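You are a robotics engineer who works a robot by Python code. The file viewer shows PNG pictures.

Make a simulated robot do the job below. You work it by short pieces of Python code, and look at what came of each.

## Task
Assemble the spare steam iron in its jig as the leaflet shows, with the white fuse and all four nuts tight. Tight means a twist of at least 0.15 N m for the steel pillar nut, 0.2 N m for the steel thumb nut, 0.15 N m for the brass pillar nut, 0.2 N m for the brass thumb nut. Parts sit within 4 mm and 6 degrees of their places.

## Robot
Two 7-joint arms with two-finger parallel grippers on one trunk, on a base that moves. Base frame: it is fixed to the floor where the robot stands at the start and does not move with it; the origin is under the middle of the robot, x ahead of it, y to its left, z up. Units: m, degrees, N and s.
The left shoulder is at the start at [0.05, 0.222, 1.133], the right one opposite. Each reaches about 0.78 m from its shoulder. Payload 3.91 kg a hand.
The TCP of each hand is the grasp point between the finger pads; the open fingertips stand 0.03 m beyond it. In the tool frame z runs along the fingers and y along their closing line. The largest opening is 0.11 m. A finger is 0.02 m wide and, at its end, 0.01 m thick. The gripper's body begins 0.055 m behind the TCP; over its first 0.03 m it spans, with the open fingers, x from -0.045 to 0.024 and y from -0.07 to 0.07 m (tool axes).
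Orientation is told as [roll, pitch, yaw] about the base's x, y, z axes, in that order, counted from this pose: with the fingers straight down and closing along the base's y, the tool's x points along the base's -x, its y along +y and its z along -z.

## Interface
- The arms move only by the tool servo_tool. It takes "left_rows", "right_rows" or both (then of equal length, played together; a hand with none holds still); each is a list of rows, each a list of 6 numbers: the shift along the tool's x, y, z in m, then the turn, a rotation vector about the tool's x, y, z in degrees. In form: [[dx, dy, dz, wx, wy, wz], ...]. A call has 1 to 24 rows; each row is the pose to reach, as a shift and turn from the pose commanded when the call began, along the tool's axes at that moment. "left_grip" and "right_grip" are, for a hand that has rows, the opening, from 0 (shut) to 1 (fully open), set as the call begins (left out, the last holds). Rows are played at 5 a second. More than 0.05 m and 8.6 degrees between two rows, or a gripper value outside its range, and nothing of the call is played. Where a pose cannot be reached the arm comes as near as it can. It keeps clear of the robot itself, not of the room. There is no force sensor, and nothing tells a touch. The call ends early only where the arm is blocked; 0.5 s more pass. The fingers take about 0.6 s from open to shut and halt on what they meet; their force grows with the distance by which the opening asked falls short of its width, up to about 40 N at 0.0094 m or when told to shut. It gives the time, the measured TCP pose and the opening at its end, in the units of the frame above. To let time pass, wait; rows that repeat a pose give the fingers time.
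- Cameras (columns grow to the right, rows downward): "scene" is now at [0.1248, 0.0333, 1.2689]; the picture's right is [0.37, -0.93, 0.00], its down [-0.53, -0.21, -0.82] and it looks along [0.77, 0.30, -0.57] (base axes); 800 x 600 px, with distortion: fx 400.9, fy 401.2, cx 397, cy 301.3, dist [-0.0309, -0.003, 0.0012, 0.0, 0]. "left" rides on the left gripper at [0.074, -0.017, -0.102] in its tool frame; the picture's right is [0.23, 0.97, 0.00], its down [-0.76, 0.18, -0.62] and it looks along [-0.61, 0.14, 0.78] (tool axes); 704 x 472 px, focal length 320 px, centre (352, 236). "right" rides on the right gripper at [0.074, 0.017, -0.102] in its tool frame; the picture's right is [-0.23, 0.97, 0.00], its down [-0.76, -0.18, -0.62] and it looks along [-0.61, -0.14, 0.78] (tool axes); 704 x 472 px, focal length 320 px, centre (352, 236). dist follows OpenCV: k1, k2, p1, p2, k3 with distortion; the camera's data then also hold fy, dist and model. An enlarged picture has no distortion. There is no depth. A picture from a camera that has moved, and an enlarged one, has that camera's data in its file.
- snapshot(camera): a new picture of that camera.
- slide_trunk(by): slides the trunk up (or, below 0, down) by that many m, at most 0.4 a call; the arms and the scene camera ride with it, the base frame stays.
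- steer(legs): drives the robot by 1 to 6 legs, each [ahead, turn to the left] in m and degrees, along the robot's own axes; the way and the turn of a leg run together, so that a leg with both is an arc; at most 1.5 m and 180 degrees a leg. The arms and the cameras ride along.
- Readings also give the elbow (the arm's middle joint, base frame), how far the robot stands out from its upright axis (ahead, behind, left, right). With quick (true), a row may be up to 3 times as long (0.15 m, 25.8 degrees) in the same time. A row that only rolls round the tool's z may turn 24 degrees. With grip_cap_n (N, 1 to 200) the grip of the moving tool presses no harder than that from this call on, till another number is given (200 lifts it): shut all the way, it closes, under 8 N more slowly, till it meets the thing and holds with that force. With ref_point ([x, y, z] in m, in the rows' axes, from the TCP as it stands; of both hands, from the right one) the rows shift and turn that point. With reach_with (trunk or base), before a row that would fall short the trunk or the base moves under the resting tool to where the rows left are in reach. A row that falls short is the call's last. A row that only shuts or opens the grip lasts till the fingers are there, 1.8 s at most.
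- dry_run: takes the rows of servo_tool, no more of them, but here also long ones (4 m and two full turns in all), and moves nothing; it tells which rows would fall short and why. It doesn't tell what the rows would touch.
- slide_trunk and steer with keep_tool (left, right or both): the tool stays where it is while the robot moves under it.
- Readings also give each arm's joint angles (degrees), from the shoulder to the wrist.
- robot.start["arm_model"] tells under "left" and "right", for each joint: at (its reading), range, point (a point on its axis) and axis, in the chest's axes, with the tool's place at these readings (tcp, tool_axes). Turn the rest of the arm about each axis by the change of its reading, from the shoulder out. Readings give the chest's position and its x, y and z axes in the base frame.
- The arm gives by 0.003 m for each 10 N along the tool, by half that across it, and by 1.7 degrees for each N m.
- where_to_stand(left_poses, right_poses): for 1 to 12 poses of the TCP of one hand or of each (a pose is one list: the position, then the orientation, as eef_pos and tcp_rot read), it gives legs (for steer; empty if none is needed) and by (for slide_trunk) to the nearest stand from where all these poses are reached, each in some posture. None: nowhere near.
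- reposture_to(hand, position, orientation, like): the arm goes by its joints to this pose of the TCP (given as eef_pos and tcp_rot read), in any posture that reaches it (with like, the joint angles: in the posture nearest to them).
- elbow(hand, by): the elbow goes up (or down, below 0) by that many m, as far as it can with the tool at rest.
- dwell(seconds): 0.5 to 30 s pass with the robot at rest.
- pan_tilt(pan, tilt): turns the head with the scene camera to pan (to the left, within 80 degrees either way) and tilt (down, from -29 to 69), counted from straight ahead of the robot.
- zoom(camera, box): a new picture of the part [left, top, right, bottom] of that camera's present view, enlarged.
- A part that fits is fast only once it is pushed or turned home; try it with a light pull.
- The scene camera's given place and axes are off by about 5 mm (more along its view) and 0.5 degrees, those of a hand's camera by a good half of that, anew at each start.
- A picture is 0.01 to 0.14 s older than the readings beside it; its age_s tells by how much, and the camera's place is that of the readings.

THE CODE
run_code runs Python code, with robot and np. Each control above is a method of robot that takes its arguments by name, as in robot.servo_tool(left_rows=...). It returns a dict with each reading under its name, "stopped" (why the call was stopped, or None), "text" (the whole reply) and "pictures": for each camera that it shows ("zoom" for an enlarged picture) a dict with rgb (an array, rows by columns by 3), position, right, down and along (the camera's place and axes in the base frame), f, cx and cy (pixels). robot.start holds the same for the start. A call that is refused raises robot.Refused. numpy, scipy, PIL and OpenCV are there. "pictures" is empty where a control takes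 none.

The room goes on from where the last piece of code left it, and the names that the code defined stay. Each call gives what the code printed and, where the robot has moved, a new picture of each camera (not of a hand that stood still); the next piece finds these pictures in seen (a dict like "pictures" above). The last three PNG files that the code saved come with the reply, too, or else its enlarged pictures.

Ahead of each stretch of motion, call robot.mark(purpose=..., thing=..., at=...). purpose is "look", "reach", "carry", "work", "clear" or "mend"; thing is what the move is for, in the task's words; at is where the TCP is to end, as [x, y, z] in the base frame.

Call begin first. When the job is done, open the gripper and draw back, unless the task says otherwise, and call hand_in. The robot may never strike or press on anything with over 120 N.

Request:
begin()

```text
The code runs in /workdir/runs/start0.
time: 0.0
left_eef_pos: [0.3349, 0.2244, 1.1074]
left_tcp_rot: [-0.1, 0.0, 0.2]
left_finger_gap: 0.11
left_joint angles: [-23.7, 130.0, 45.9, 119.6, 128.7, -84.5, 51.7]
left_elbow: [0.1434, 0.4403, 1.3125]
right_eef_pos: [0.4002, -0.0558, 1.1185]
right_tcp_rot: [-0.1, 0.0, 0.0]
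right_finger_gap: 0.11
right_joint angles: [107.4, 22.7, -78.2, 95.1, -71.7, 106.4, -103.3]
right_elbow: [0.3187, -0.3172, 1.2219]
trunk travel left (down, up): [-0.375, 0.107]
robot x, y, heading: [0.0019, 0.0006, -0.2]
stands out: [0.445, 0.293, 0.513, 0.381]
chest position: [0.0018, 0.0006, 1.1323]
chest axes: [[1.0, 0.0, 0.0], [0.0, 1.0, 0.0], [0.0, 0.0, 1.0]]
head pan, tilt: [21.4, 34.6]
at 0 s; pictures: scene, right, left
```

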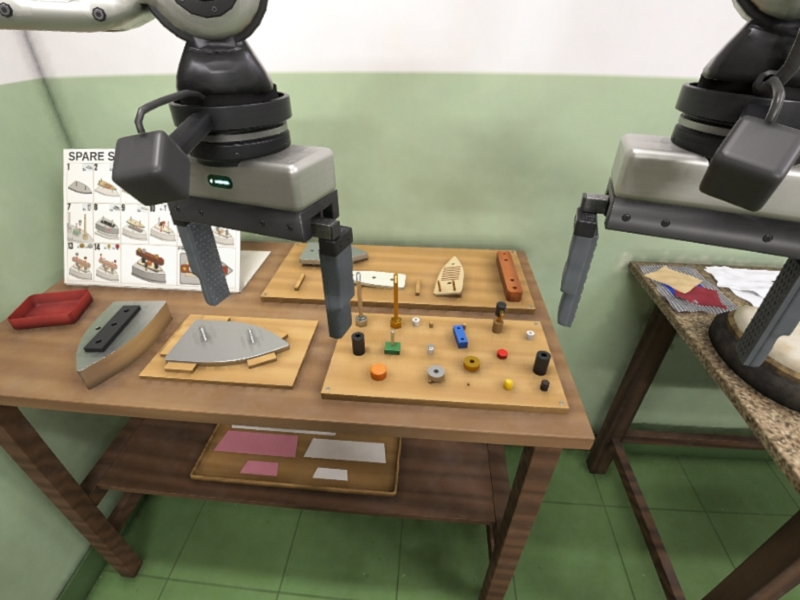

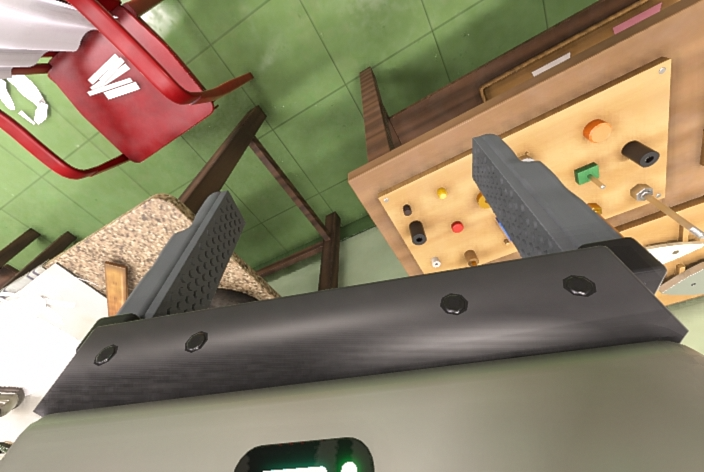

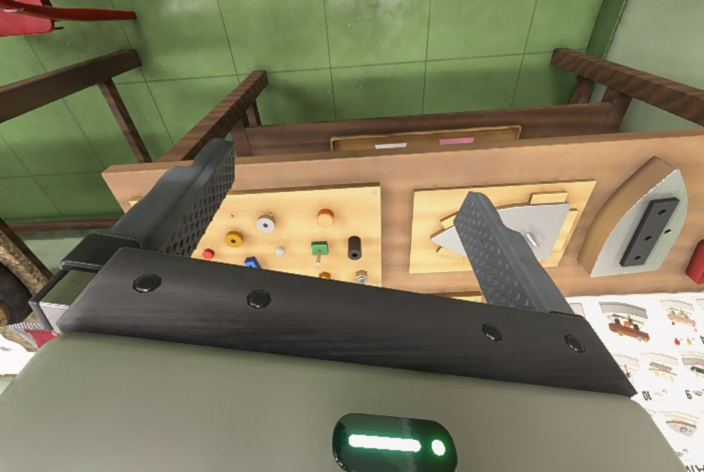

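```python
from PIL import Image
import json
print({k:v for k,v in robot.start.items() if k not in ('pictures','text')})
def Z(cam,box,name):
    r=robot.zoom(camera=cam,box=box)
    p=r['pictures']['zoom']
    Image.fromarray(p['rgb']).save(name+'.png')
    return p
z1=Z('scene',[55,140,255,300],'z1')
z2=Z('scene',[310,230,580,420],'z2')
z3=Z('scene',[60,260,330,420],'z3')
print({k:v for k,v in z1.items() if k!='rgb'}, z1['rgb'].shape)
```

```text
{'stopped': None, 'time': 0.0, 'left_eef_pos': [0.3349, 0.2244, 1.1074], 'left_tcp_rot': [-0.1, 0.0, 0.2], 'left_finger_gap': 0.11, 'left_joint angles': [-23.7, 130.0, 45.9, 119.6, 128.7, -84.5, 51.7], 'left_elbow': [0.1434, 0.4403, 1.3125], 'right_eef_pos': [0.4002, -0.0558, 1.1185], 'right_tcp_rot': [-0.1, 0.0, 0.0], 'right_finger_gap': 0.11, 'right_joint angles': [107.4, 22.7, -78.2, 95.1, -71.7, 106.4, -103.3], 'right_elbow': [0.3187, -0.3172, 1.2219], 'trunk travel left (down, up)': [-0.375, 0.107], 'robot x, y, heading': [0.0019, 0.0006, -0.2], 'stands out': [0.445, 0.293, 0.513, 0.381], 'chest position': [0.0018, 0.0006, 1.1323], 'chest axes': [[1.0, 0.0, 0.0], [0.0, 1.0, 0.0], [0.0, 0.0, 1.0]], 'head pan, tilt': [21.4, 34.6], 'arm_model': {'left': {'at': [-23.65, 130.0, 45.91, 119.6, 128.72, -84.51, 51.66], 'range': [[-66.0, 170.0], [-23.0, 147.0], [-147.0, 147.0], [2.0, 144.0], [-164.0, 164.0], [-115.0, 115.0], [-172.0, 172.0]], 'point': [[0.05, 0.1578, 0.0], [0.05, 0.2222, 0.0], [0.073, 0.2906, 0.0526], [0.1439, 0.441, 0.1797], [0.2139, 0.3779, 0.1834], [0.3351, 0.2252, 0.1647], [0.3351, 0.2252, 0.1097]], 'axis': [[0.0, -1.0, 0.0], [0.916, 0.0, -0.4012], [-0.2579, -0.766, -0.5888], [0.4441, 0.4472, -0.7764], [-0.6187, 0.7798, 0.0953], [-0.7834, -0.6215, -0.0005], [-0.0006, 0.0, 1.0]], 'slides': [False, False, False,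 False, False, False, False], 'tcp': [0.3352, 0.2252, -0.0253], 'tool_axes': [[-1.0, -0.0015, -0.0006], [-0.0015, 1.0, 0.0], [0.0006, 0.0, -1.0]]}, 'right': {'at': [107.37, 22.7, -78.24, 95.09, -71.68, 106.36, -103.29], 'range': [[-66.0, 170.0], [-23.0, 147.0], [-147.0, 147.0], [2.0, 144.0], [-164.0, 164.0], [-115.0, 115.0], [-172.0, 172.0]], 'point': [[0.05, -0.1578, 0.0], [0.05, -0.2222, 0.0], [0.1286, -0.2567, 0.0246], [0.318, -0.319, 0.0881], [0.3564, -0.239, 0.1201], [0.3996, -0.0561, 0.1753], [0.3996, -0.0561, 0.1203]], 'axis': [[0.0, -1.0, 0.0], [0.2986, 0.0, -0.9544], [0.8805, -0.3859, 0.2755], [-0.3674, -0.188, 0.9109], [0.2205, 0.9339, 0.2816], [-0.9732, 0.2298, 0.0], [0.0, 0.0, -1.0]], 'slides': [False, False, False, False, False, False, False], 'tcp': [0.3996, -0.0561, -0.0147], 'tool_axes': [[-1.0, -0.0001, 0.0], [-0.0001, 1.0, 0.0], [0.0, 0.0, -1.0]]}}}
{'position': array([0.1248, 0.0333, 1.2689]), 'right': array([ 0.3653, -0.9309,  0.    ]), 'down': array([-0.5292, -0.2076, -0.8227]), 'along': array([ 0.7659,  0.3005, -0.5684]), 'f': 1454.8, 'cx': 1300.2, 'cy': 606.5, 'age_s': 0.124} (602, 800, 3)
at 0 s; pictures: z1.png, z2.png, z3.png
```

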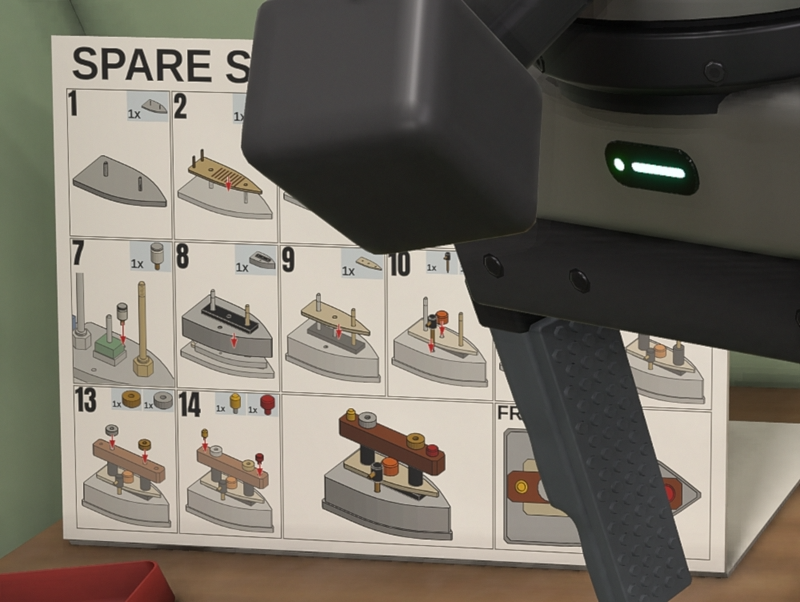

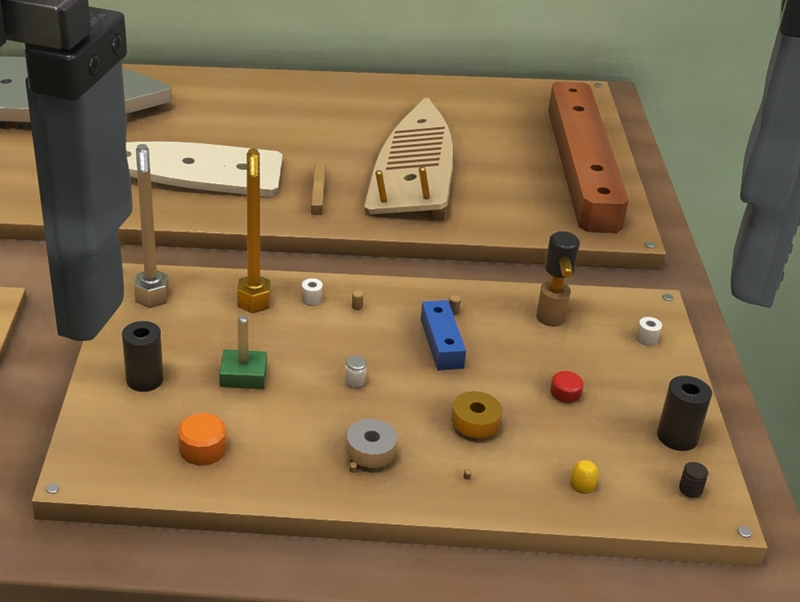

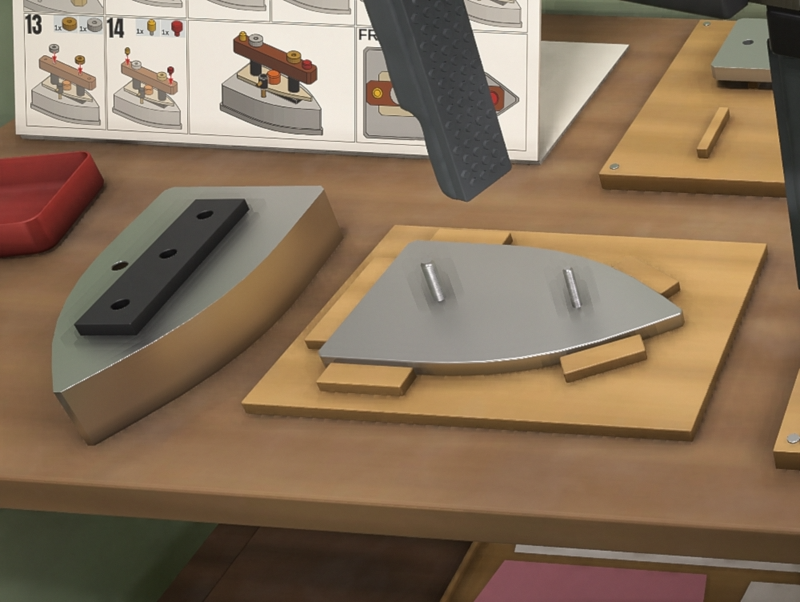

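```python
import cv2
from scipy.spatial.transform import Rotation as Rot
np.set_printoptions(precision=4,suppress=True,linewidth=160)
P0=robot.start['pictures']
for k in P0: print(k,{a:b for a,b in P0[k].items() if a!='rgb'})
def ray(p,u,v):
    if 'dist' in p and p['dist'] is not None:
        K=np.array([[p['f'],0,p['cx']],[0,p.get('fy',p['f']),p['cy']],[0,0,1.]])
        x,y=cv2.undistortPoints(np.array([[[u,v]]],float),K,np.array(p['dist'],float))[0,0]
    else:
        x=(u-p['cx'])/p['f']; y=(v-p['cy'])/p['f']
    d=np.array(p['along'])+x*np.array(p['right'])+y*np.array(p['down'])
    return np.array(p['position'],float),d/np.linalg.norm(d)
def onz(p,u,v,z):
    o,d=ray(p,u,v); return o+d*(z-o[2])/d[2]
def tri(*obs):
    A=np.zeros((3,3));b=np.zeros(3);R=[]
    for p,u,v in obs:
        o,d=ray(p,u,v);M=np.eye(3)-np.outer(d,d);A+=M;b+=M@o;R.append((o,M))
    x=np.linalg.solve(A,b)
    return x,[round(float(np.linalg.norm(M@(x-o))),4) for o,M in R]
def proj(p,X):
    d=np.array(X,float)-np.array(p['position']);c=np.array([d@np.array(p['right']),d@np.array(p['down']),d@np.array(p['along'])])
    if 'dist' in p and p['dist'] is not None:
        K=np.array([[p['f'],0,p['cx']],[0,p.get('fy',p['f']),p['cy']],[0,0,1.]])
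        return cv2.projectPoints(c.reshape(1,3),np.zeros(3),np.zeros(3),K,np.array(p['dist'],float))[0].ravel()
    return np.array([p['cx']+p['f']*c[0]/c[2],p['cy']+p['f']*c[1]/c[2]])
S,L,R=P0['scene'],P0['left'],P0['right']
print('orange',tri((S,378,369),(L,325,215),(R,598,131)))
print('red',tri((S,502,352),(L,209,254),(R,458,227)))
print('table corner',tri((S,594,437),(L,102,171),(R,348,179)))
print('board corner',tri((S,322,393),(L,380,186),(R,671,58)))
print('jig corner',tri((S,292,385),(L,414,191)))
print('jig corner2',tri((S,142,376),(L,596,181)))
zl=Z('left',[540,290,704,472],'zl')
```

```text
scene {'position': array([0.1248, 0.0333, 1.2689]), 'right': array([ 0.3653, -0.9309,  0.    ]), 'down': array([-0.5292, -0.2076, -0.8227]), 'along': array([ 0.7659,  0.3005, -0.5684]), 'f': 400.9, 'cx': 397.0, 'cy': 301.3, 'fy': 401.2, 'dist': array([-0.0309, -0.003 ,  0.0012,  0.    ,  0.    ]), 'model': 'radial', 'age_s': 0.124}
right {'position': array([ 0.3253, -0.0384,  1.2198]), 'right': array([0.2264, 0.9741, 0.0009]), 'down': array([ 0.7619, -0.1778,  0.6228]), 'along': array([ 0.6067, -0.1403, -0.7825]), 'f': 319.5, 'cx': 352.0, 'cy': 236.0, 'age_s': 0.107}
left {'position': array([0.2614, 0.2083, 1.2097]), 'right': array([-0.2274,  0.9738,  0.0013]), 'down': array([0.7608, 0.1767, 0.6245]), 'along': array([ 0.6079,  0.143 , -0.7811]), 'f': 319.5, 'cx': 352.0, 'cy': 236.0, 'age_s': 0.113}
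orange (array([0.5382, 0.2303, 0.8216]), [0.0031, 0.0039, 0.0012])
red (array([0.663 , 0.0561, 0.812 ]), [0.0028, 0.0014, 0.0016])
table corner (array([ 0.553 , -0.0962,  0.7903]), [0.0031, 0.0019, 0.0025])
board corner (array([0.474 , 0.297 , 0.8106]), [0.0043, 0.0024, 0.0021])
jig corner (array([0.4794, 0.3532, 0.7976]), [0.0015, 0.0015])
jig corner2 (array([0.4049, 0.6026, 0.7958]), [0.0046, 0.0046])
at 0 s; pictures: zl.png
```

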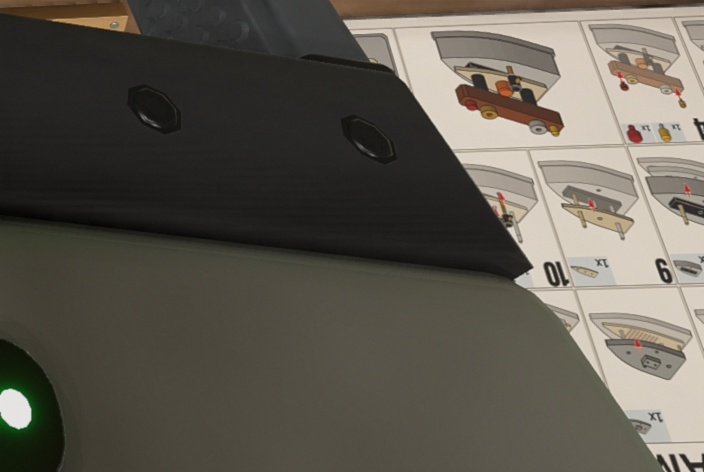

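```python
zt=0.79
for n,(u,v,z) in dict(frontL=(0,395,zt),frontR=(594,437,zt),backR=(527,251,zt),backL=(245,241,zt),jigFL=(142,376,.8),jigFR=(292,385,.8),jigBR=(319,320,.8),jigBL=(188,315,.8),
  b1FL=(322,393,.805),b1FR=(569,408,.805),b1BR=(541,320,.805),b2FL=(261,295,.805),b2FR=(535,307,.805),b2BR=(522,251,.805),shelltip=(88,388,zt),shellBR=(170,320,zt),leafL=(64,285,zt),leafR=(240,293,zt),
  handle=(509,275,.82),elem=(450,277,.81),cream=(380,279,.81),grey=(330,252,.82),tray=(50,310,.8)).items():
    print(n,onz(S,u,v,z))
```

```text
frontL [0.2886 0.7878 0.79  ]
frontR [ 0.5571 -0.098   0.79  ]
backR [1.1054 0.0576 0.79  ]
backL [0.8873 0.7744 0.79  ]
jigFL [0.4039 0.5921 0.8   ]
jigFR [0.479 0.351 0.8  ]
jigBR [0.6426 0.3982 0.8   ]
jigBL [0.5617 0.6488 0.8   ]
b1FL [0.478  0.2954 0.805 ]
b1FR [ 0.5849 -0.0593  0.805 ]
b1BR [ 0.7922 -0.001   0.805 ]
b2FL [0.6677 0.5519 0.805 ]
b2FR [0.8323 0.0141 0.805 ]
b2BR [1.07   0.0685 0.805 ]
shelltip [0.356  0.6647 0.79  ]
shellBR [0.5448 0.6832 0.79  ]
leafL [0.5535 1.0224 0.79  ]
leafR [0.675  0.6165 0.79  ]
handle [0.9131 0.0799 0.82  ]
elem [0.8738 0.2014 0.81  ]
cream [0.8095 0.3419 0.81  ]
grey [0.8647 0.4964 0.82  ]
tray [0.4689 0.9325 0.8   ]
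at 0 s; pictures: none, as the robot has not moved
```

```python
th=np.radians(16.8); A_=np.array([np.cos(th),np.sin(th),0]);B_=np.array([-np.sin(th),np.cos(th),0]);O_=np.array([0.557,-0.098,0])
def T(X): X=np.array(X)-O_; return np.array([X@A_,X@B_,X[2]])
def W(a,b,z): return O_+a*A_+b*B_+np.array([0,0,z])
x,e=tri((S,395,494),(L,331,139),(R,481,88));print('tray corner',T(x),e)
x,e=tri((S,192,474),(L,520,127));print('tray corner',T(x),e)
print('leg foot',T(onz(S,135,577,0)),T(onz(L,262,72,0)),T(onz(R,366,69,0)),T(onz(L,555,52,0)))
zz=x[2]
print('shelf front',T(onz(S,100,487,zz-0.02)),T(onz(S,490,520,zz-0.02)))
for n,pl,pr in [('a',[[*W(0.14,0.58,0.85),0,0,17]],[[*W(0.14,0.62,0.85),0,0,17],[*W(0.39,0.07,0.83),0,0,17],[*W(0.38,0.2,0.83),0,0,17]]),
  ('b',None,[[*W(0.39,0.07,0.83),0,0,17]]),('c',[[*W(0.46,0.48,0.83),0,0,17]],None)]:
    kw={}
    if pl: kw['left_poses']=[[float(v) for v in q] for q in pl]
    if pr: kw['right_poses']=[[float(v) for v in q] for q in pr]
    print(n,robot.where_to_stand(**kw)['text'])
```

```text
tray corner [0.1388 0.2998 0.3605] [0.003, 0.0016, 0.0019]
tray corner [0.1362 0.7986 0.3732] [0.0039, 0.0039]
leg foot [0.0264 1.029  0.    ] [0.0309 0.0561 0.    ] [0.0241 0.0496 0.    ] [0.0336 1.0414 0.    ]
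shelf front [0.0925 1.0173 0.3532] [0.097  0.078  0.3532]
a legs: [[0.0, 45.0], [0.3182, 0.0], [0.0, 15.0]]
by: 0.0
b legs: [[0.0, 33.7], [0.2704, 0.0], [0.0, 26.3]]
by: -0.1
c legs: [[0.0, 45.0], [0.3182, 0.0], [0.0, -105.0]]
by: -0.1
at 0 s; pictures: scene
```

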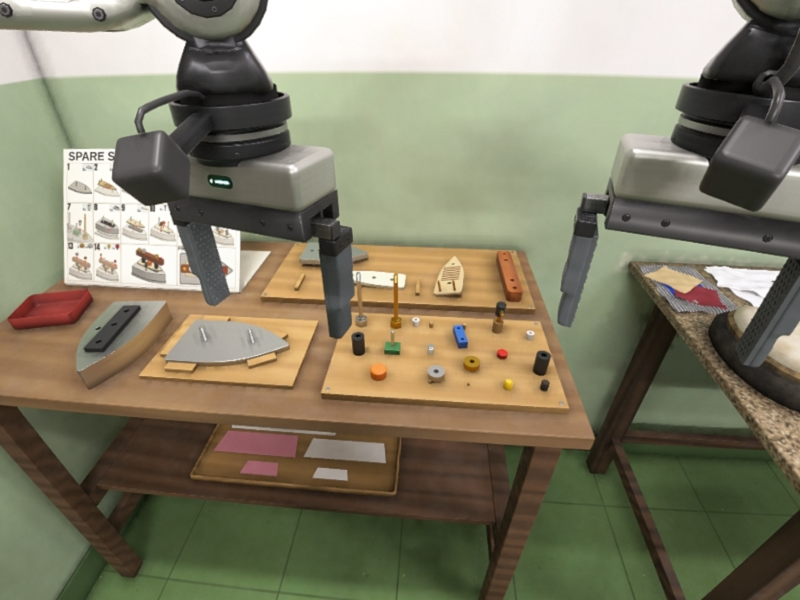

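```python
robot.mark(purpose="look",thing="room in front of the base",at=[0.335,0.224,1.107])
r=robot.pan_tilt(pan=10,tilt=66)
print(r['text'])
```

```text
time: 1.4
left_eef_pos: [0.3349, 0.2244, 1.1074]
left_tcp_rot: [-0.1, 0.0, 0.2]
left_finger_gap: 0.11
left_joint angles: [-23.7, 130.0, 45.9, 119.6, 128.7, -84.5, 51.7]
left_elbow: [0.1434, 0.4403, 1.3125]
right_eef_pos: [0.4002, -0.0558, 1.1185]
right_tcp_rot: [-0.1, 0.0, 0.0]
right_finger_gap: 0.11
right_joint angles: [107.4, 22.7, -78.2, 95.1, -71.7, 106.4, -103.3]
right_elbow: [0.3187, -0.3172, 1.2219]
trunk travel left (down, up): [-0.375, 0.107]
robot x, y, heading: [0.0019, 0.0006, -0.2]
stands out: [0.445, 0.293, 0.513, 0.381]
chest position: [0.0018, 0.0006, 1.1323]
chest axes: [[1.0, 0.0, 0.0], [0.0, 1.0, 0.0], [0.0, 0.0, 1.0]]
head pan, tilt: [10.0, 65.9]
at 1 s; pictures: scene
```

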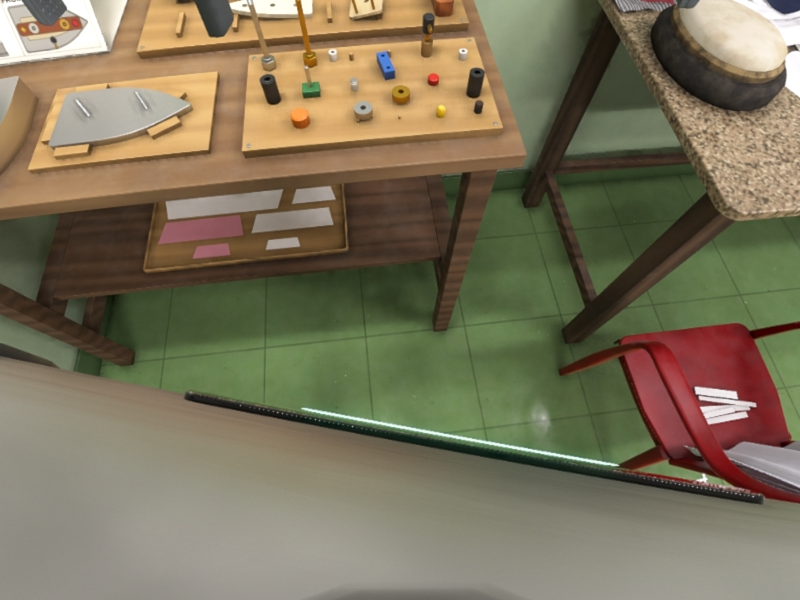

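```python
S2=seen['scene']
print('chair leg',onz(S2,560,372,0),onz(S2,620,466,0),'other table leg',onz(S2,566,340,0),'floor limit',onz(S2,330,410,0))
from scipy.optimize import fsolve
def roll(legs,p=(0.0019,0.0006,-0.2)):
    x,y,h=p;h=np.radians(h)
    for d,t in legs:
        t=np.radians(t)
        c=d if abs(t)<1e-9 else d*np.sin(t/2)/(t/2)
        x+=c*np.cos(h+t/2);y+=c*np.sin(h+t/2);h+=t
    return np.array([x,y,np.degrees(h)])
G=W(-0.215,0.42,0);print(G)
f=lambda q: roll([[0.10,q[0]],[q[1],17-q[0]]])[:2]-G[:2]
q=fsolve(f,[75,0.25]);print(q)
```

```text
chair leg [ 0.4908 -0.4372  0.    ] [ 0.2428 -0.6136  0.    ] other table leg [ 0.6004 -0.4552  0.    ] floor limit [0.2539 0.2416 0.    ]
[0.2298 0.2419 0.    ]
[81.3698  0.254 ]
at 1 s; pictures: none, as the robot has not moved
```

```python
robot.mark(purpose="reach",thing="stand at the table with the jig",at=[0.485,0.554,1.107])
r=robot.steer(legs=[[0.10,81.4],[0.254,-64.4]])
print(r['text'])
r=robot.pan_tilt(pan=5,tilt=44)
```

```text
time: 8.3
left_eef_pos: [0.481, 0.5574, 1.1071]
left_tcp_rot: [0.0, 0.0, 17.1]
left_finger_gap: 0.11
left_joint angles: [-23.6, 130.0, 45.8, 119.6, 128.7, -84.5, 51.6]
left_elbow: [0.2345, 0.706, 1.3152]
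right_eef_pos: [0.6244, 0.3061, 1.1184]
right_tcp_rot: [-0.1, 0.0, 17.0]
right_finger_gap: 0.11
right_joint angles: [107.4, 22.6, -78.2, 95.0, -71.7, 106.4, -103.3]
right_elbow: [0.6233, 0.0315, 1.2195]
trunk travel left (down, up): [-0.375, 0.107]
robot x, y, heading: [0.2229, 0.243, 17.0]
stands out: [0.445, 0.293, 0.513, 0.381]
chest position: [0.2264, 0.2426, 1.132]
chest axes: [[0.9564, 0.292, -0.0001], [-0.292, 0.9564, 0.0002], [0.0001, -0.0002, 1.0]]
head pan, tilt: [10.0, 65.9]
at 10 s; pictures: scene, right, left
```

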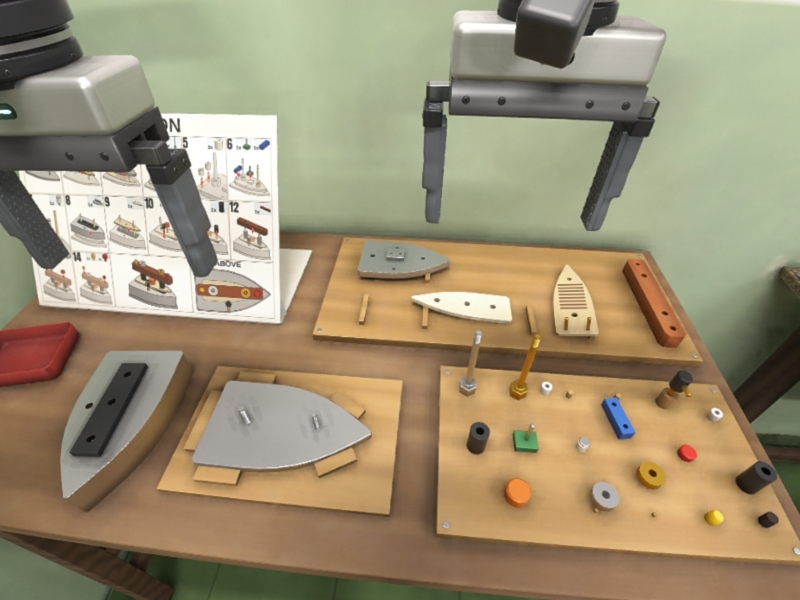

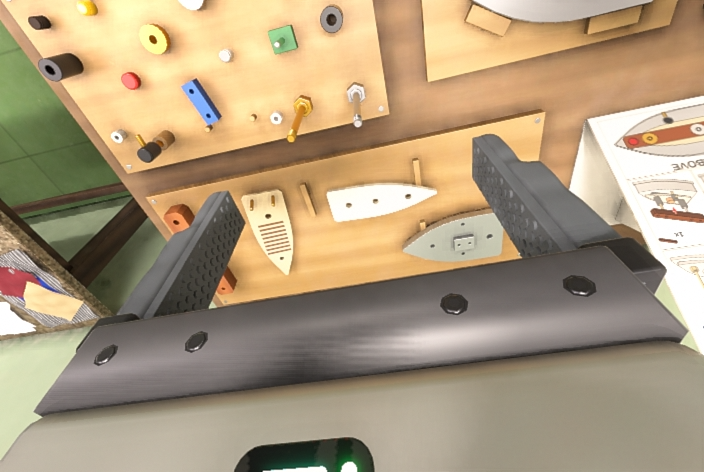

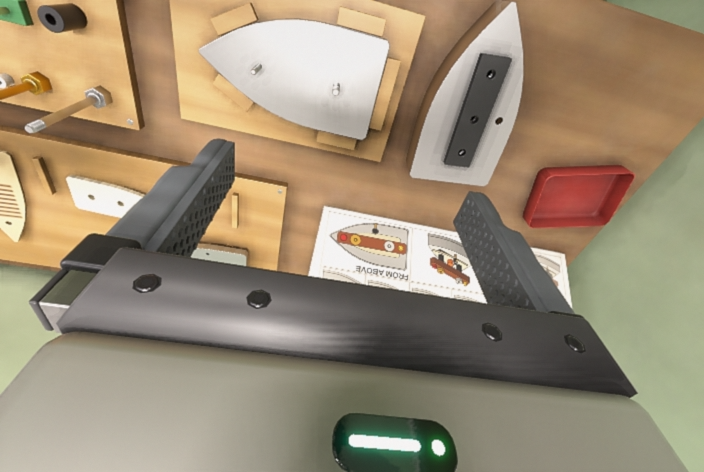

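```python
V1=dict(seen)
LIB={}
def Z(cam,box,name,save=True):
    r=robot.zoom(camera=cam,box=[float(b) for b in box])
    p=r['pictures']['zoom']; LIB[name]=p
    if save: Image.fromarray(p['rgb']).save(name+'.png')
    return p
Z('scene',[160,110,293,210],'lf1');Z('scene',[160,180,293,280],'lf2');Z('scene',[160,240,293,340],'lf3')
```

```text
at 10 s; pictures: lf1.png, lf2.png, lf3.png
```

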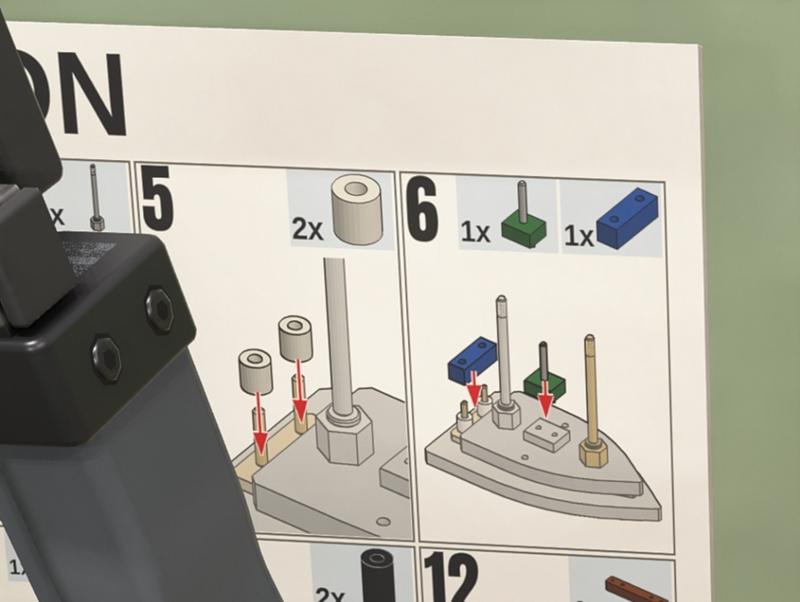

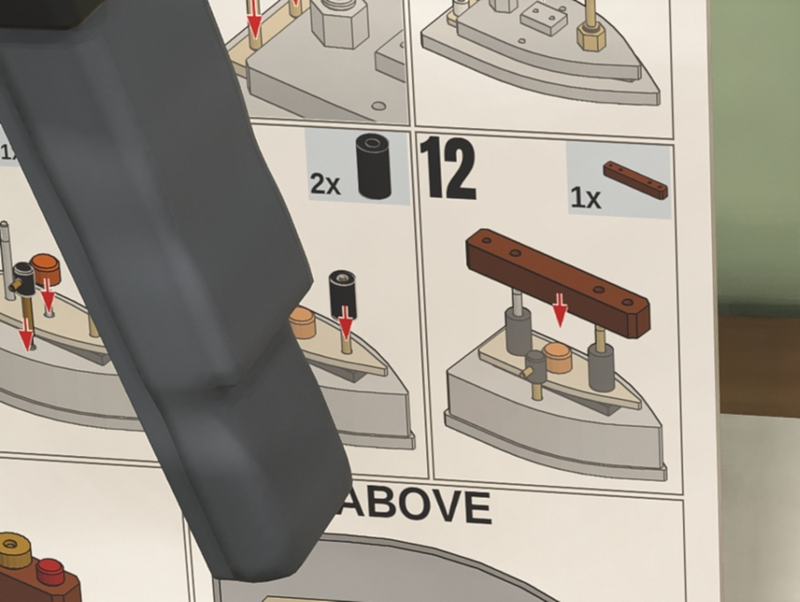

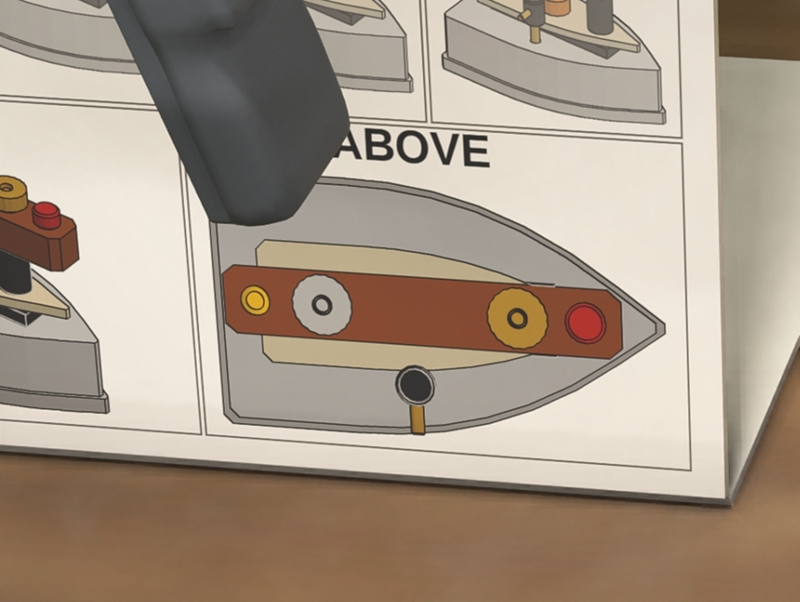

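```python
Z('scene',[340,220,520,355],'s_plates');Z('scene',[520,240,700,375],'s_elem');Z('right',[220,150,530,300],'r_plates')
```

```text
at 10 s; pictures: s_plates.png, s_elem.png, r_plates.png
```

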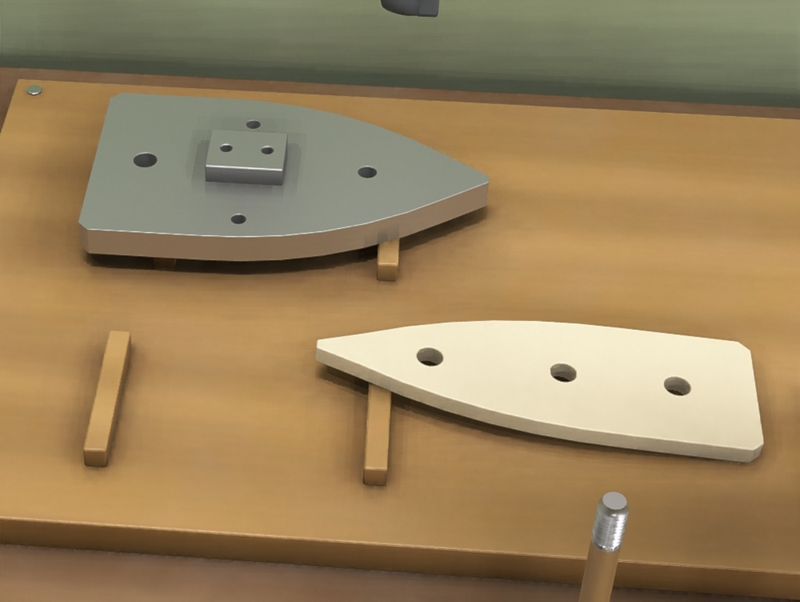

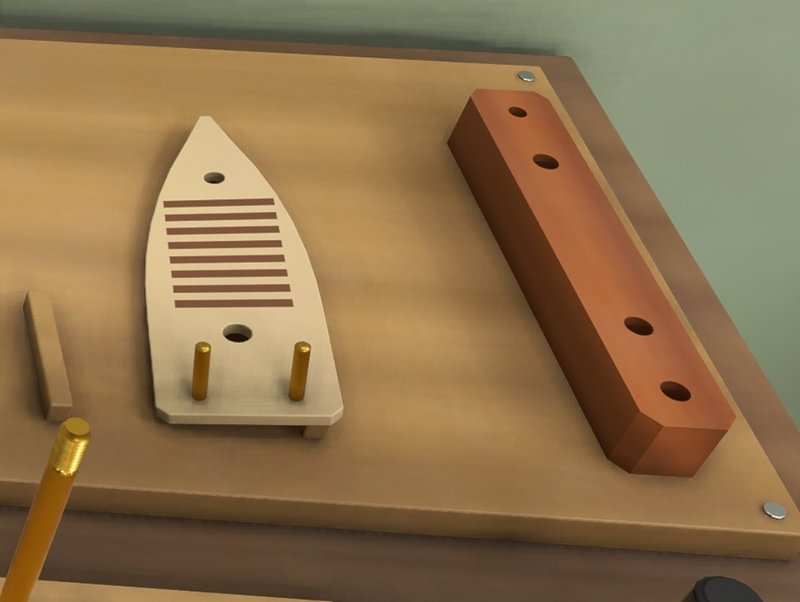

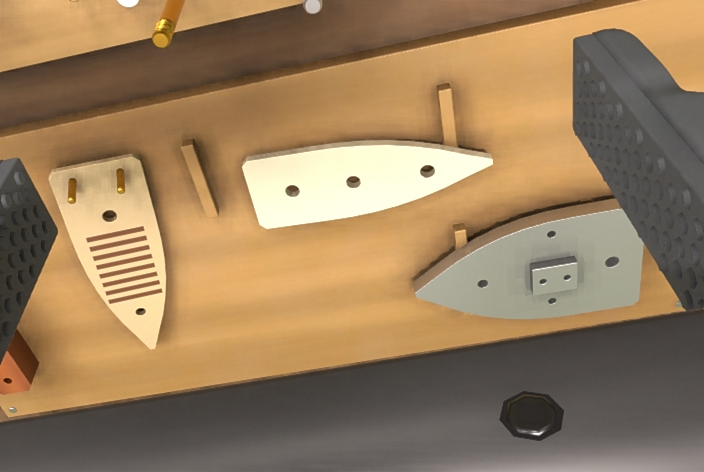

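```python
Z('scene',[440,320,600,440],'s_b1a');Z('scene',[590,350,750,470],'s_b1b');Z('scene',[450,410,610,530],'s_b1c')
```

```text
at 10 s; pictures: s_b1a.png, s_b1b.png, s_b1c.png
```

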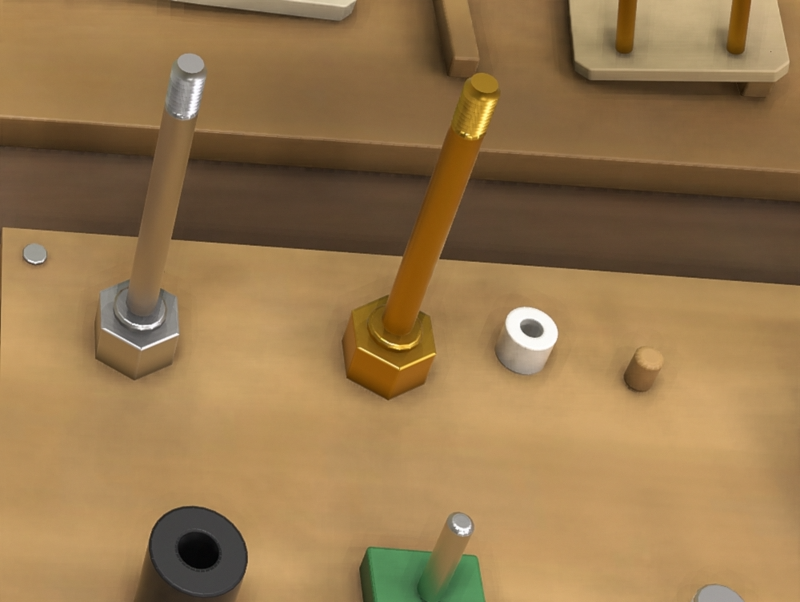

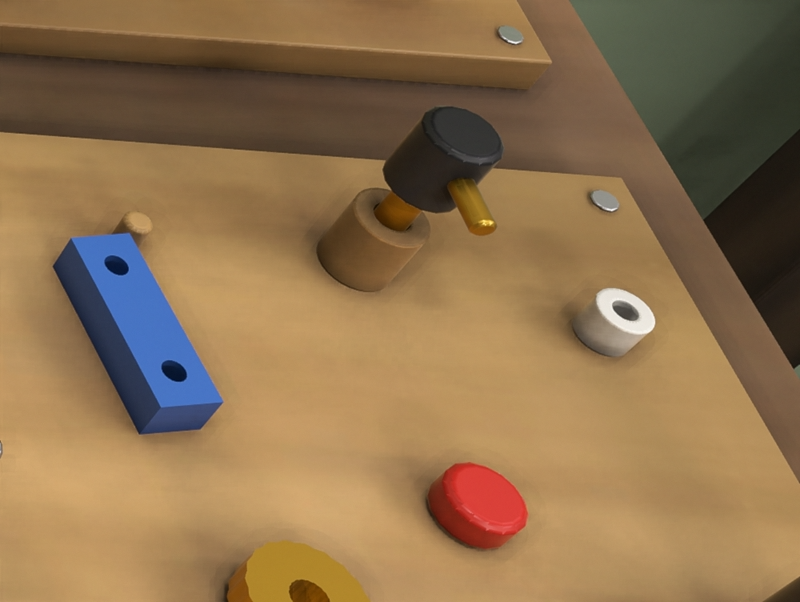

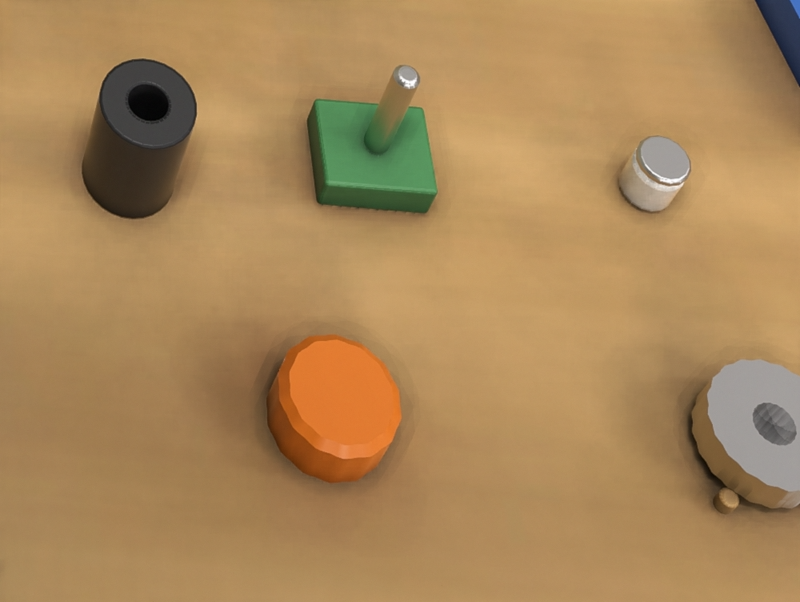

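```python
Z('scene',[630,430,790,550],'s_b1d');Z('scene',[180,350,390,507],'s_jig');Z('scene',[20,340,250,512],'s_shell')
```

```text
at 10 s; pictures: s_b1d.png, s_jig.png, s_shell.png
```

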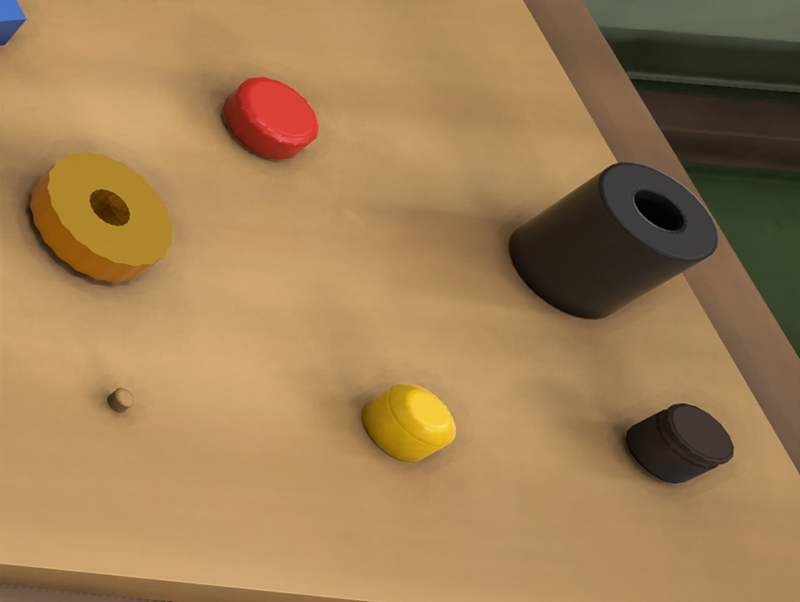

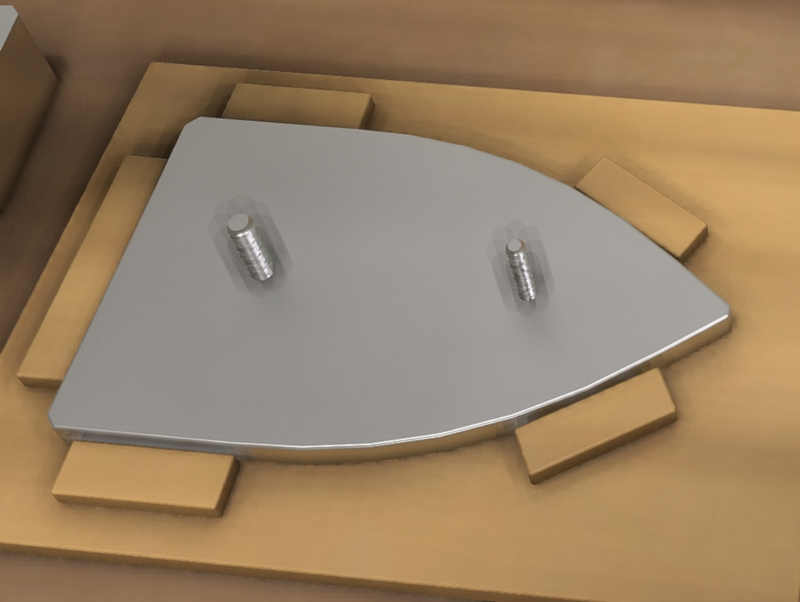

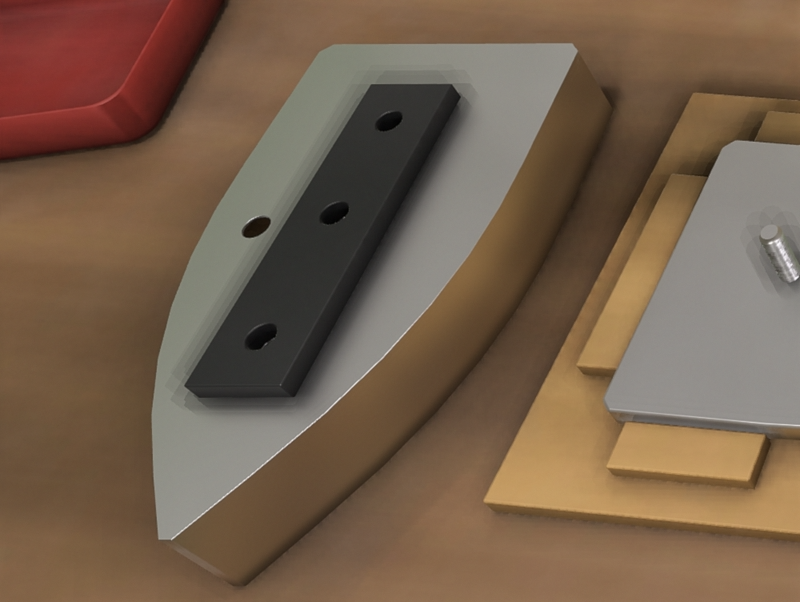

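```python
Z('left',[180,0,430,168],'l_jig');Z('left',[350,0,640,195],'l_shell');Z('right',[200,0,400,150],'r_b1a')
```

```text
at 10 s; pictures: l_jig.png, l_shell.png, r_b1a.png
```

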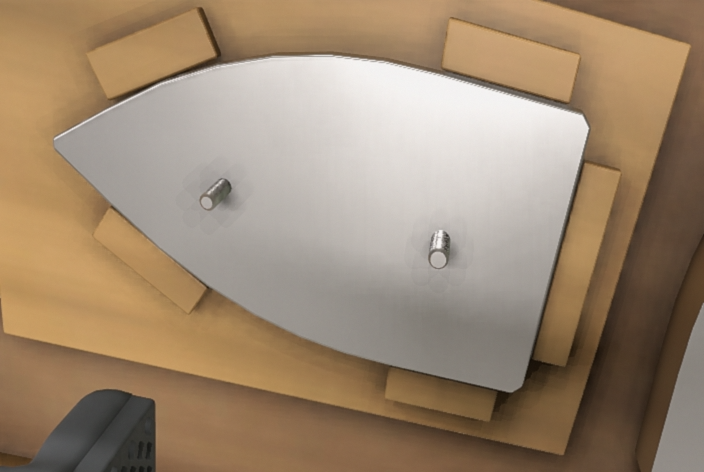

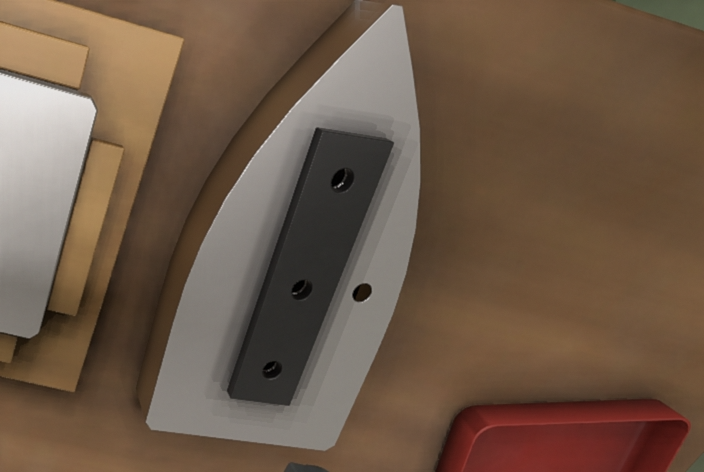

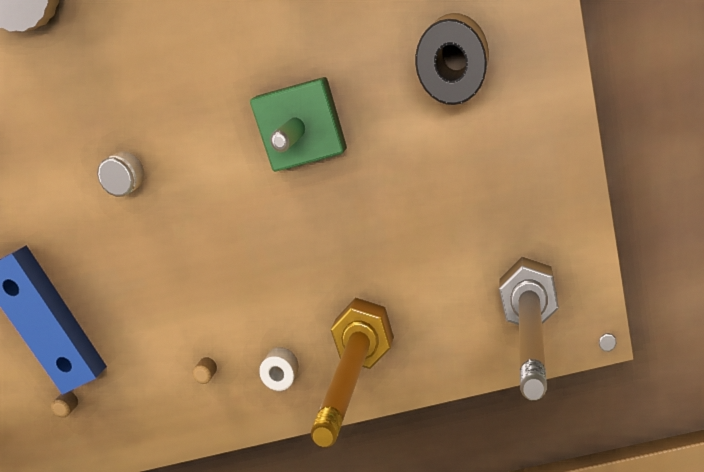

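```python
Z('right',[10,0,260,180],'r_b1b');Z('right',[150,170,310,300],'r_elem');Z('left',[0,0,200,150],'l_b1')
```

```text
at 10 s; pictures: r_b1b.png, r_elem.png, l_b1.png
```

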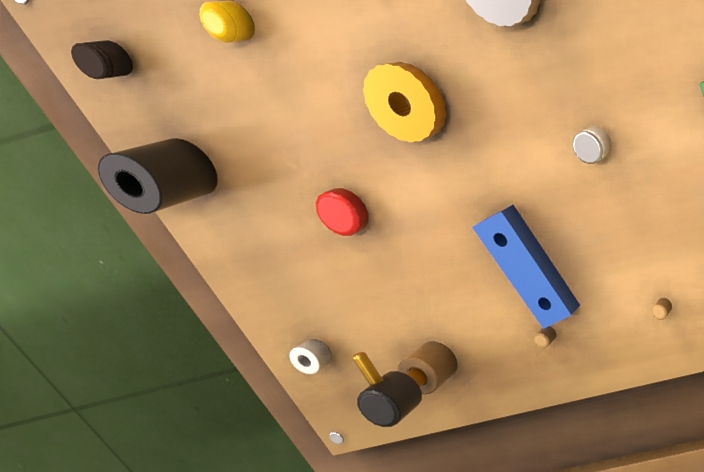

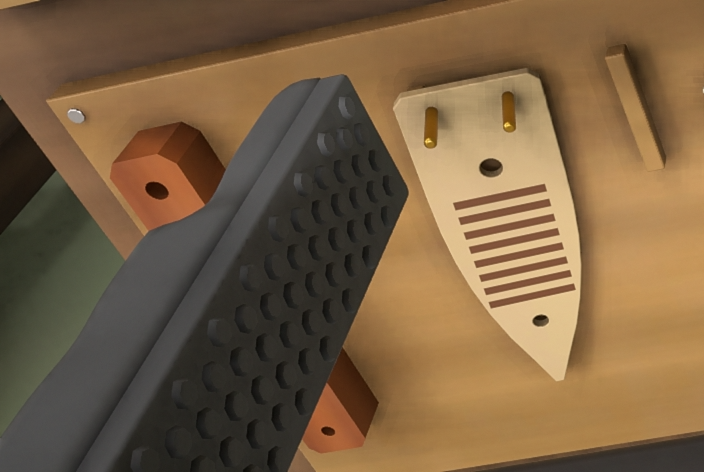

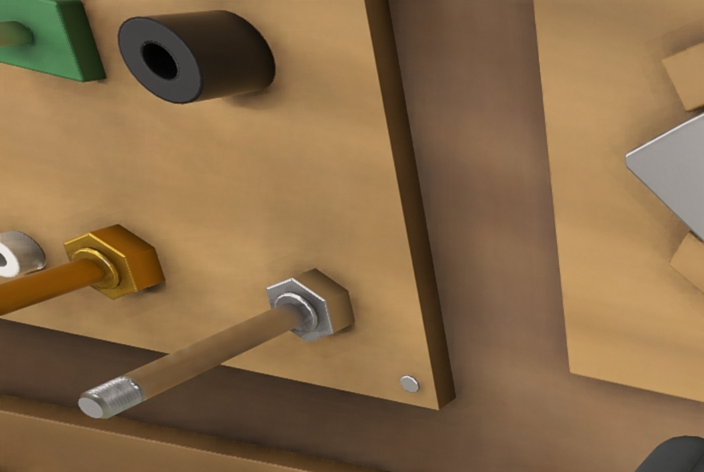

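```python
OBS={}
def ob(name,*o):
    OBS.setdefault(name,[]).extend(o)
def show(names=None):
    for n in (names or OBS):
        if len(OBS[n])>1:
            x,e=tri(*[(LIB[a],u,v) for a,u,v in OBS[n]]);print(n,T(x),e)
ob('studR_top',('s_jig',239.5,222),('l_jig',438,258.5))
ob('studF_top',('s_jig',515,245),('l_jig',208,202))
ob('sole_tip',('s_jig',729,312),('l_jig',55,145),('l_b1',627,162))
ob('jig_BL',('s_jig',151,62),('l_jig',564,455))
ob('sh_hR',('s_shell',388.5,120.5),('l_shell',272,369.5))
ob('sh_hM',('s_shell',333.5,212.5),('l_shell',301,289.5))
ob('sh_hF',('s_shell',261,336.5),('l_shell',342.5,180))
ob('sh_hS',('s_shell',256.5,227),('l_shell',362,292.5))
ob('sh_tip',('s_shell',165,540),('l_shell',396,6))
ob('pilS_top',('s_b1a',190,64),('r_b1a',533.5,388),('l_b1',93,407))
ob('pilB_top',('s_b1a',483.5,83.5),('r_b1a',323.5,436))
ob('scr1',('s_b1a',35,253),('r_b1a',608,341.5),('l_b1',408.5,383.5))
ob('beadA',('s_b1a',531.5,327),('r_b1a',276,373))
ob('peg1',('s_b1a',648,359),('r_b1a',203,373))
ob('spA',('s_b1a',198.5,550),('s_b1c',148,102),('r_b1a',451,62),('l_b1',158.5,60))
ob('thermo_top',('s_b1a',461,523),('s_b1c',406.5,75),('r_b1a',279,140.5))
ob('fuse_top',('s_b1c',664,158),('r_b1a',116.5,176.5),('r_b1b',587.5,147))
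ob('blueF',('s_b1b',116.5,265),('r_b1a',63.5,364),('r_b1b',544.5,303.5))
ob('blueN',('s_b1b',174,371),('r_b1a',10.5,287.5),('r_b1b',500,239.5))
ob('valve_top',('s_b1b',462,135),('r_b1b',377,406))
ob('valve_tip',('s_b1b',485,228),('r_b1b',358,356))
ob('beadB',('s_b1b',625.5,310.5),('r_b1b',304,360.5))
ob('scr2',('s_b1b',605,200.5),('r_b1b',336,438))
ob('red',('s_b1b',484,497),('s_b1d',277,110),('r_b1b',338,213))
ob('nutB',('s_b1d',110,207.5),('r_b1b',399.5,104))
ob('spB',('s_b1d',659,210),('r_b1b',128.5,183))
ob('yellow',('s_b1d',423,408),('r_b1b',217,21))
ob('blackfuse',('s_b1d',700,432),('r_b1b',88,61))
ob('el_hR',('s_elem',237,333),('r_elem',490.5,167.5),('r_plates',109.5,216))
ob('el_hF',('s_elem',214,177.5),('r_elem',540.5,320.5),('r_plates',140.5,311.5))
ob('el_pinL',('s_elem',203,347),('r_elem',509,127))
ob('el_pinR',('s_elem',303,347),('r_elem',429.5,143.5))
ob('el_tip',('s_elem',206,116),('r_elem',561,380))
ob('scr3',('s_elem',774,510),('r_elem',76,115.5))
ob('h_1',('s_elem',675.5,391),('r_elem',157,190.5))
ob('h_4',('s_elem',517.5,112),('r_elem',328,431))
ob('g_hR',('s_plates',145,160),('r_plates',612,262))
ob('g_hF',('s_plates',367,172),('r_plates',482.5,283.5))
ob('g_hNear',('s_plates',238,218.5),('r_plates',551,234))
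ob('g_hFar',('s_plates',253,124.5),('r_plates',552,300.5))
ob('g_b1',('s_plates',226,147.5),('r_plates',567,277.5))
ob('g_b2',('s_plates',267,150),('r_plates',543,281.5))
ob('c_hF',('s_plates',429.5,356.5),('r_plates',427.5,171))
ob('c_hM',('s_plates',563,372.5),('r_plates',353,182))
ob('c_hR',('s_plates',677,386),('r_plates',292.5,191))
show()
```

```text
studR_top [0.1377 0.6344 0.8393] [0.0, 0.0]
studF_top [0.1379 0.5468 0.8392] [0.0004, 0.0004]
sole_tip [0.1386 0.4811 0.8091] [0.0016, 0.0008, 0.0007]
jig_BL [0.2248 0.7143 0.7957] [0.0003, 0.0003]
sh_hR [0.1707 0.7987 0.8397] [0.0006, 0.0006]
sh_hM [0.1299 0.7938 0.8411] [0.0004, 0.0004]
sh_hF [0.0826 0.7894 0.841 ] [0.0006, 0.0006]
sh_hS [0.1271 0.8278 0.8306] [0.0008, 0.0008]
sh_tip [0.0215 0.7827 0.8329] [0.0002, 0.0002]
pilS_top [0.2125 0.3654 0.9174] [0.0007, 0.0016, 0.0023]
pilB_top [0.2105 0.2997 0.9185] [0.0008, 0.0008]
scr1 [0.2381 0.3913 0.8075] [0.0008, 0.0013, 0.002]
beadA [0.2155 0.2628 0.8204] [0.001, 0.001]
peg1 [0.2095 0.2342 0.8188] [0.001, 0.001]
spA [0.1329 0.3576 0.8433] [0.0006, 0.0006, 0.0017, 0.0027]
thermo_top [0.1385 0.3007 0.8532] [0.0005, 0.0006, 0.0011]
fuse_top [0.1382 0.2351 0.8265] [0.0013, 0.0005, 0.0008]
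blueF [0.193  0.1845 0.8233] [0.0019, 0.001, 0.0009]
blueN [0.163  0.1795 0.8239] [0.002, 0.001, 0.001]
valve_top [0.2067 0.1154 0.8711] [0.0021, 0.0021]
valve_tip [0.1874 0.113  0.86  ] [0.0019, 0.0019]
beadB [0.1916 0.0581 0.823 ] [0.0021, 0.0021]
scr2 [0.235  0.0361 0.8105] [0.0022, 0.0022]
red [0.1375 0.116  0.8213] [0.0012, 0.0011, 0.0023]
nutB [0.1071 0.1683 0.8252] [0.0015, 0.0015]
spB [0.1069 0.0596 0.8485] [0.002, 0.002]
yellow [0.0673 0.1178 0.8272] [0.0015, 0.0015]
blackfuse [0.0672 0.0614 0.829 ] [0.002, 0.002]
el_hR [0.3552 0.1941 0.8142] [0.0019, 0.001, 0.0009]
el_hF [0.4476 0.1807 0.8087] [0.0019, 0.0009, 0.001]
el_pinL [0.3256 0.219  0.8354] [0.0013, 0.0013]
el_pinR [0.3218 0.1892 0.8424] [0.0016, 0.0016]
el_tip [0.4916 0.1743 0.8049] [0.0009, 0.0009]
scr3 [0.2941 0.0351 0.8095] [0.0022, 0.0022]
h_1 [0.3242 0.0642 0.8311] [0.0021, 0.0021]
h_4 [0.4796 0.0605 0.8257] [0.0023, 0.0023]
g_hR [0.4644 0.5241 0.8228] [0.0015, 0.0015]
g_hF [0.4672 0.4353 0.82  ] [0.0008, 0.0008]
g_hNear [0.4303 0.4833 0.823 ] [0.0009, 0.0009]
g_hFar [0.4939 0.4834 0.8209] [0.0012, 0.0012]
g_b1 [0.4652 0.4916 0.8303] [0.0012, 0.0012]
g_b2 [0.466  0.4754 0.8294] [0.0012, 0.0012]
c_hF [0.3661 0.4083 0.817 ] [0.0004, 0.0004]
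c_hM [0.3667 0.36   0.8124] [0.0001, 0.0001]
c_hR [0.3667 0.319  0.8092] [0.0003, 0.0003]
at 10 s; pictures: none, as the robot has not moved
```

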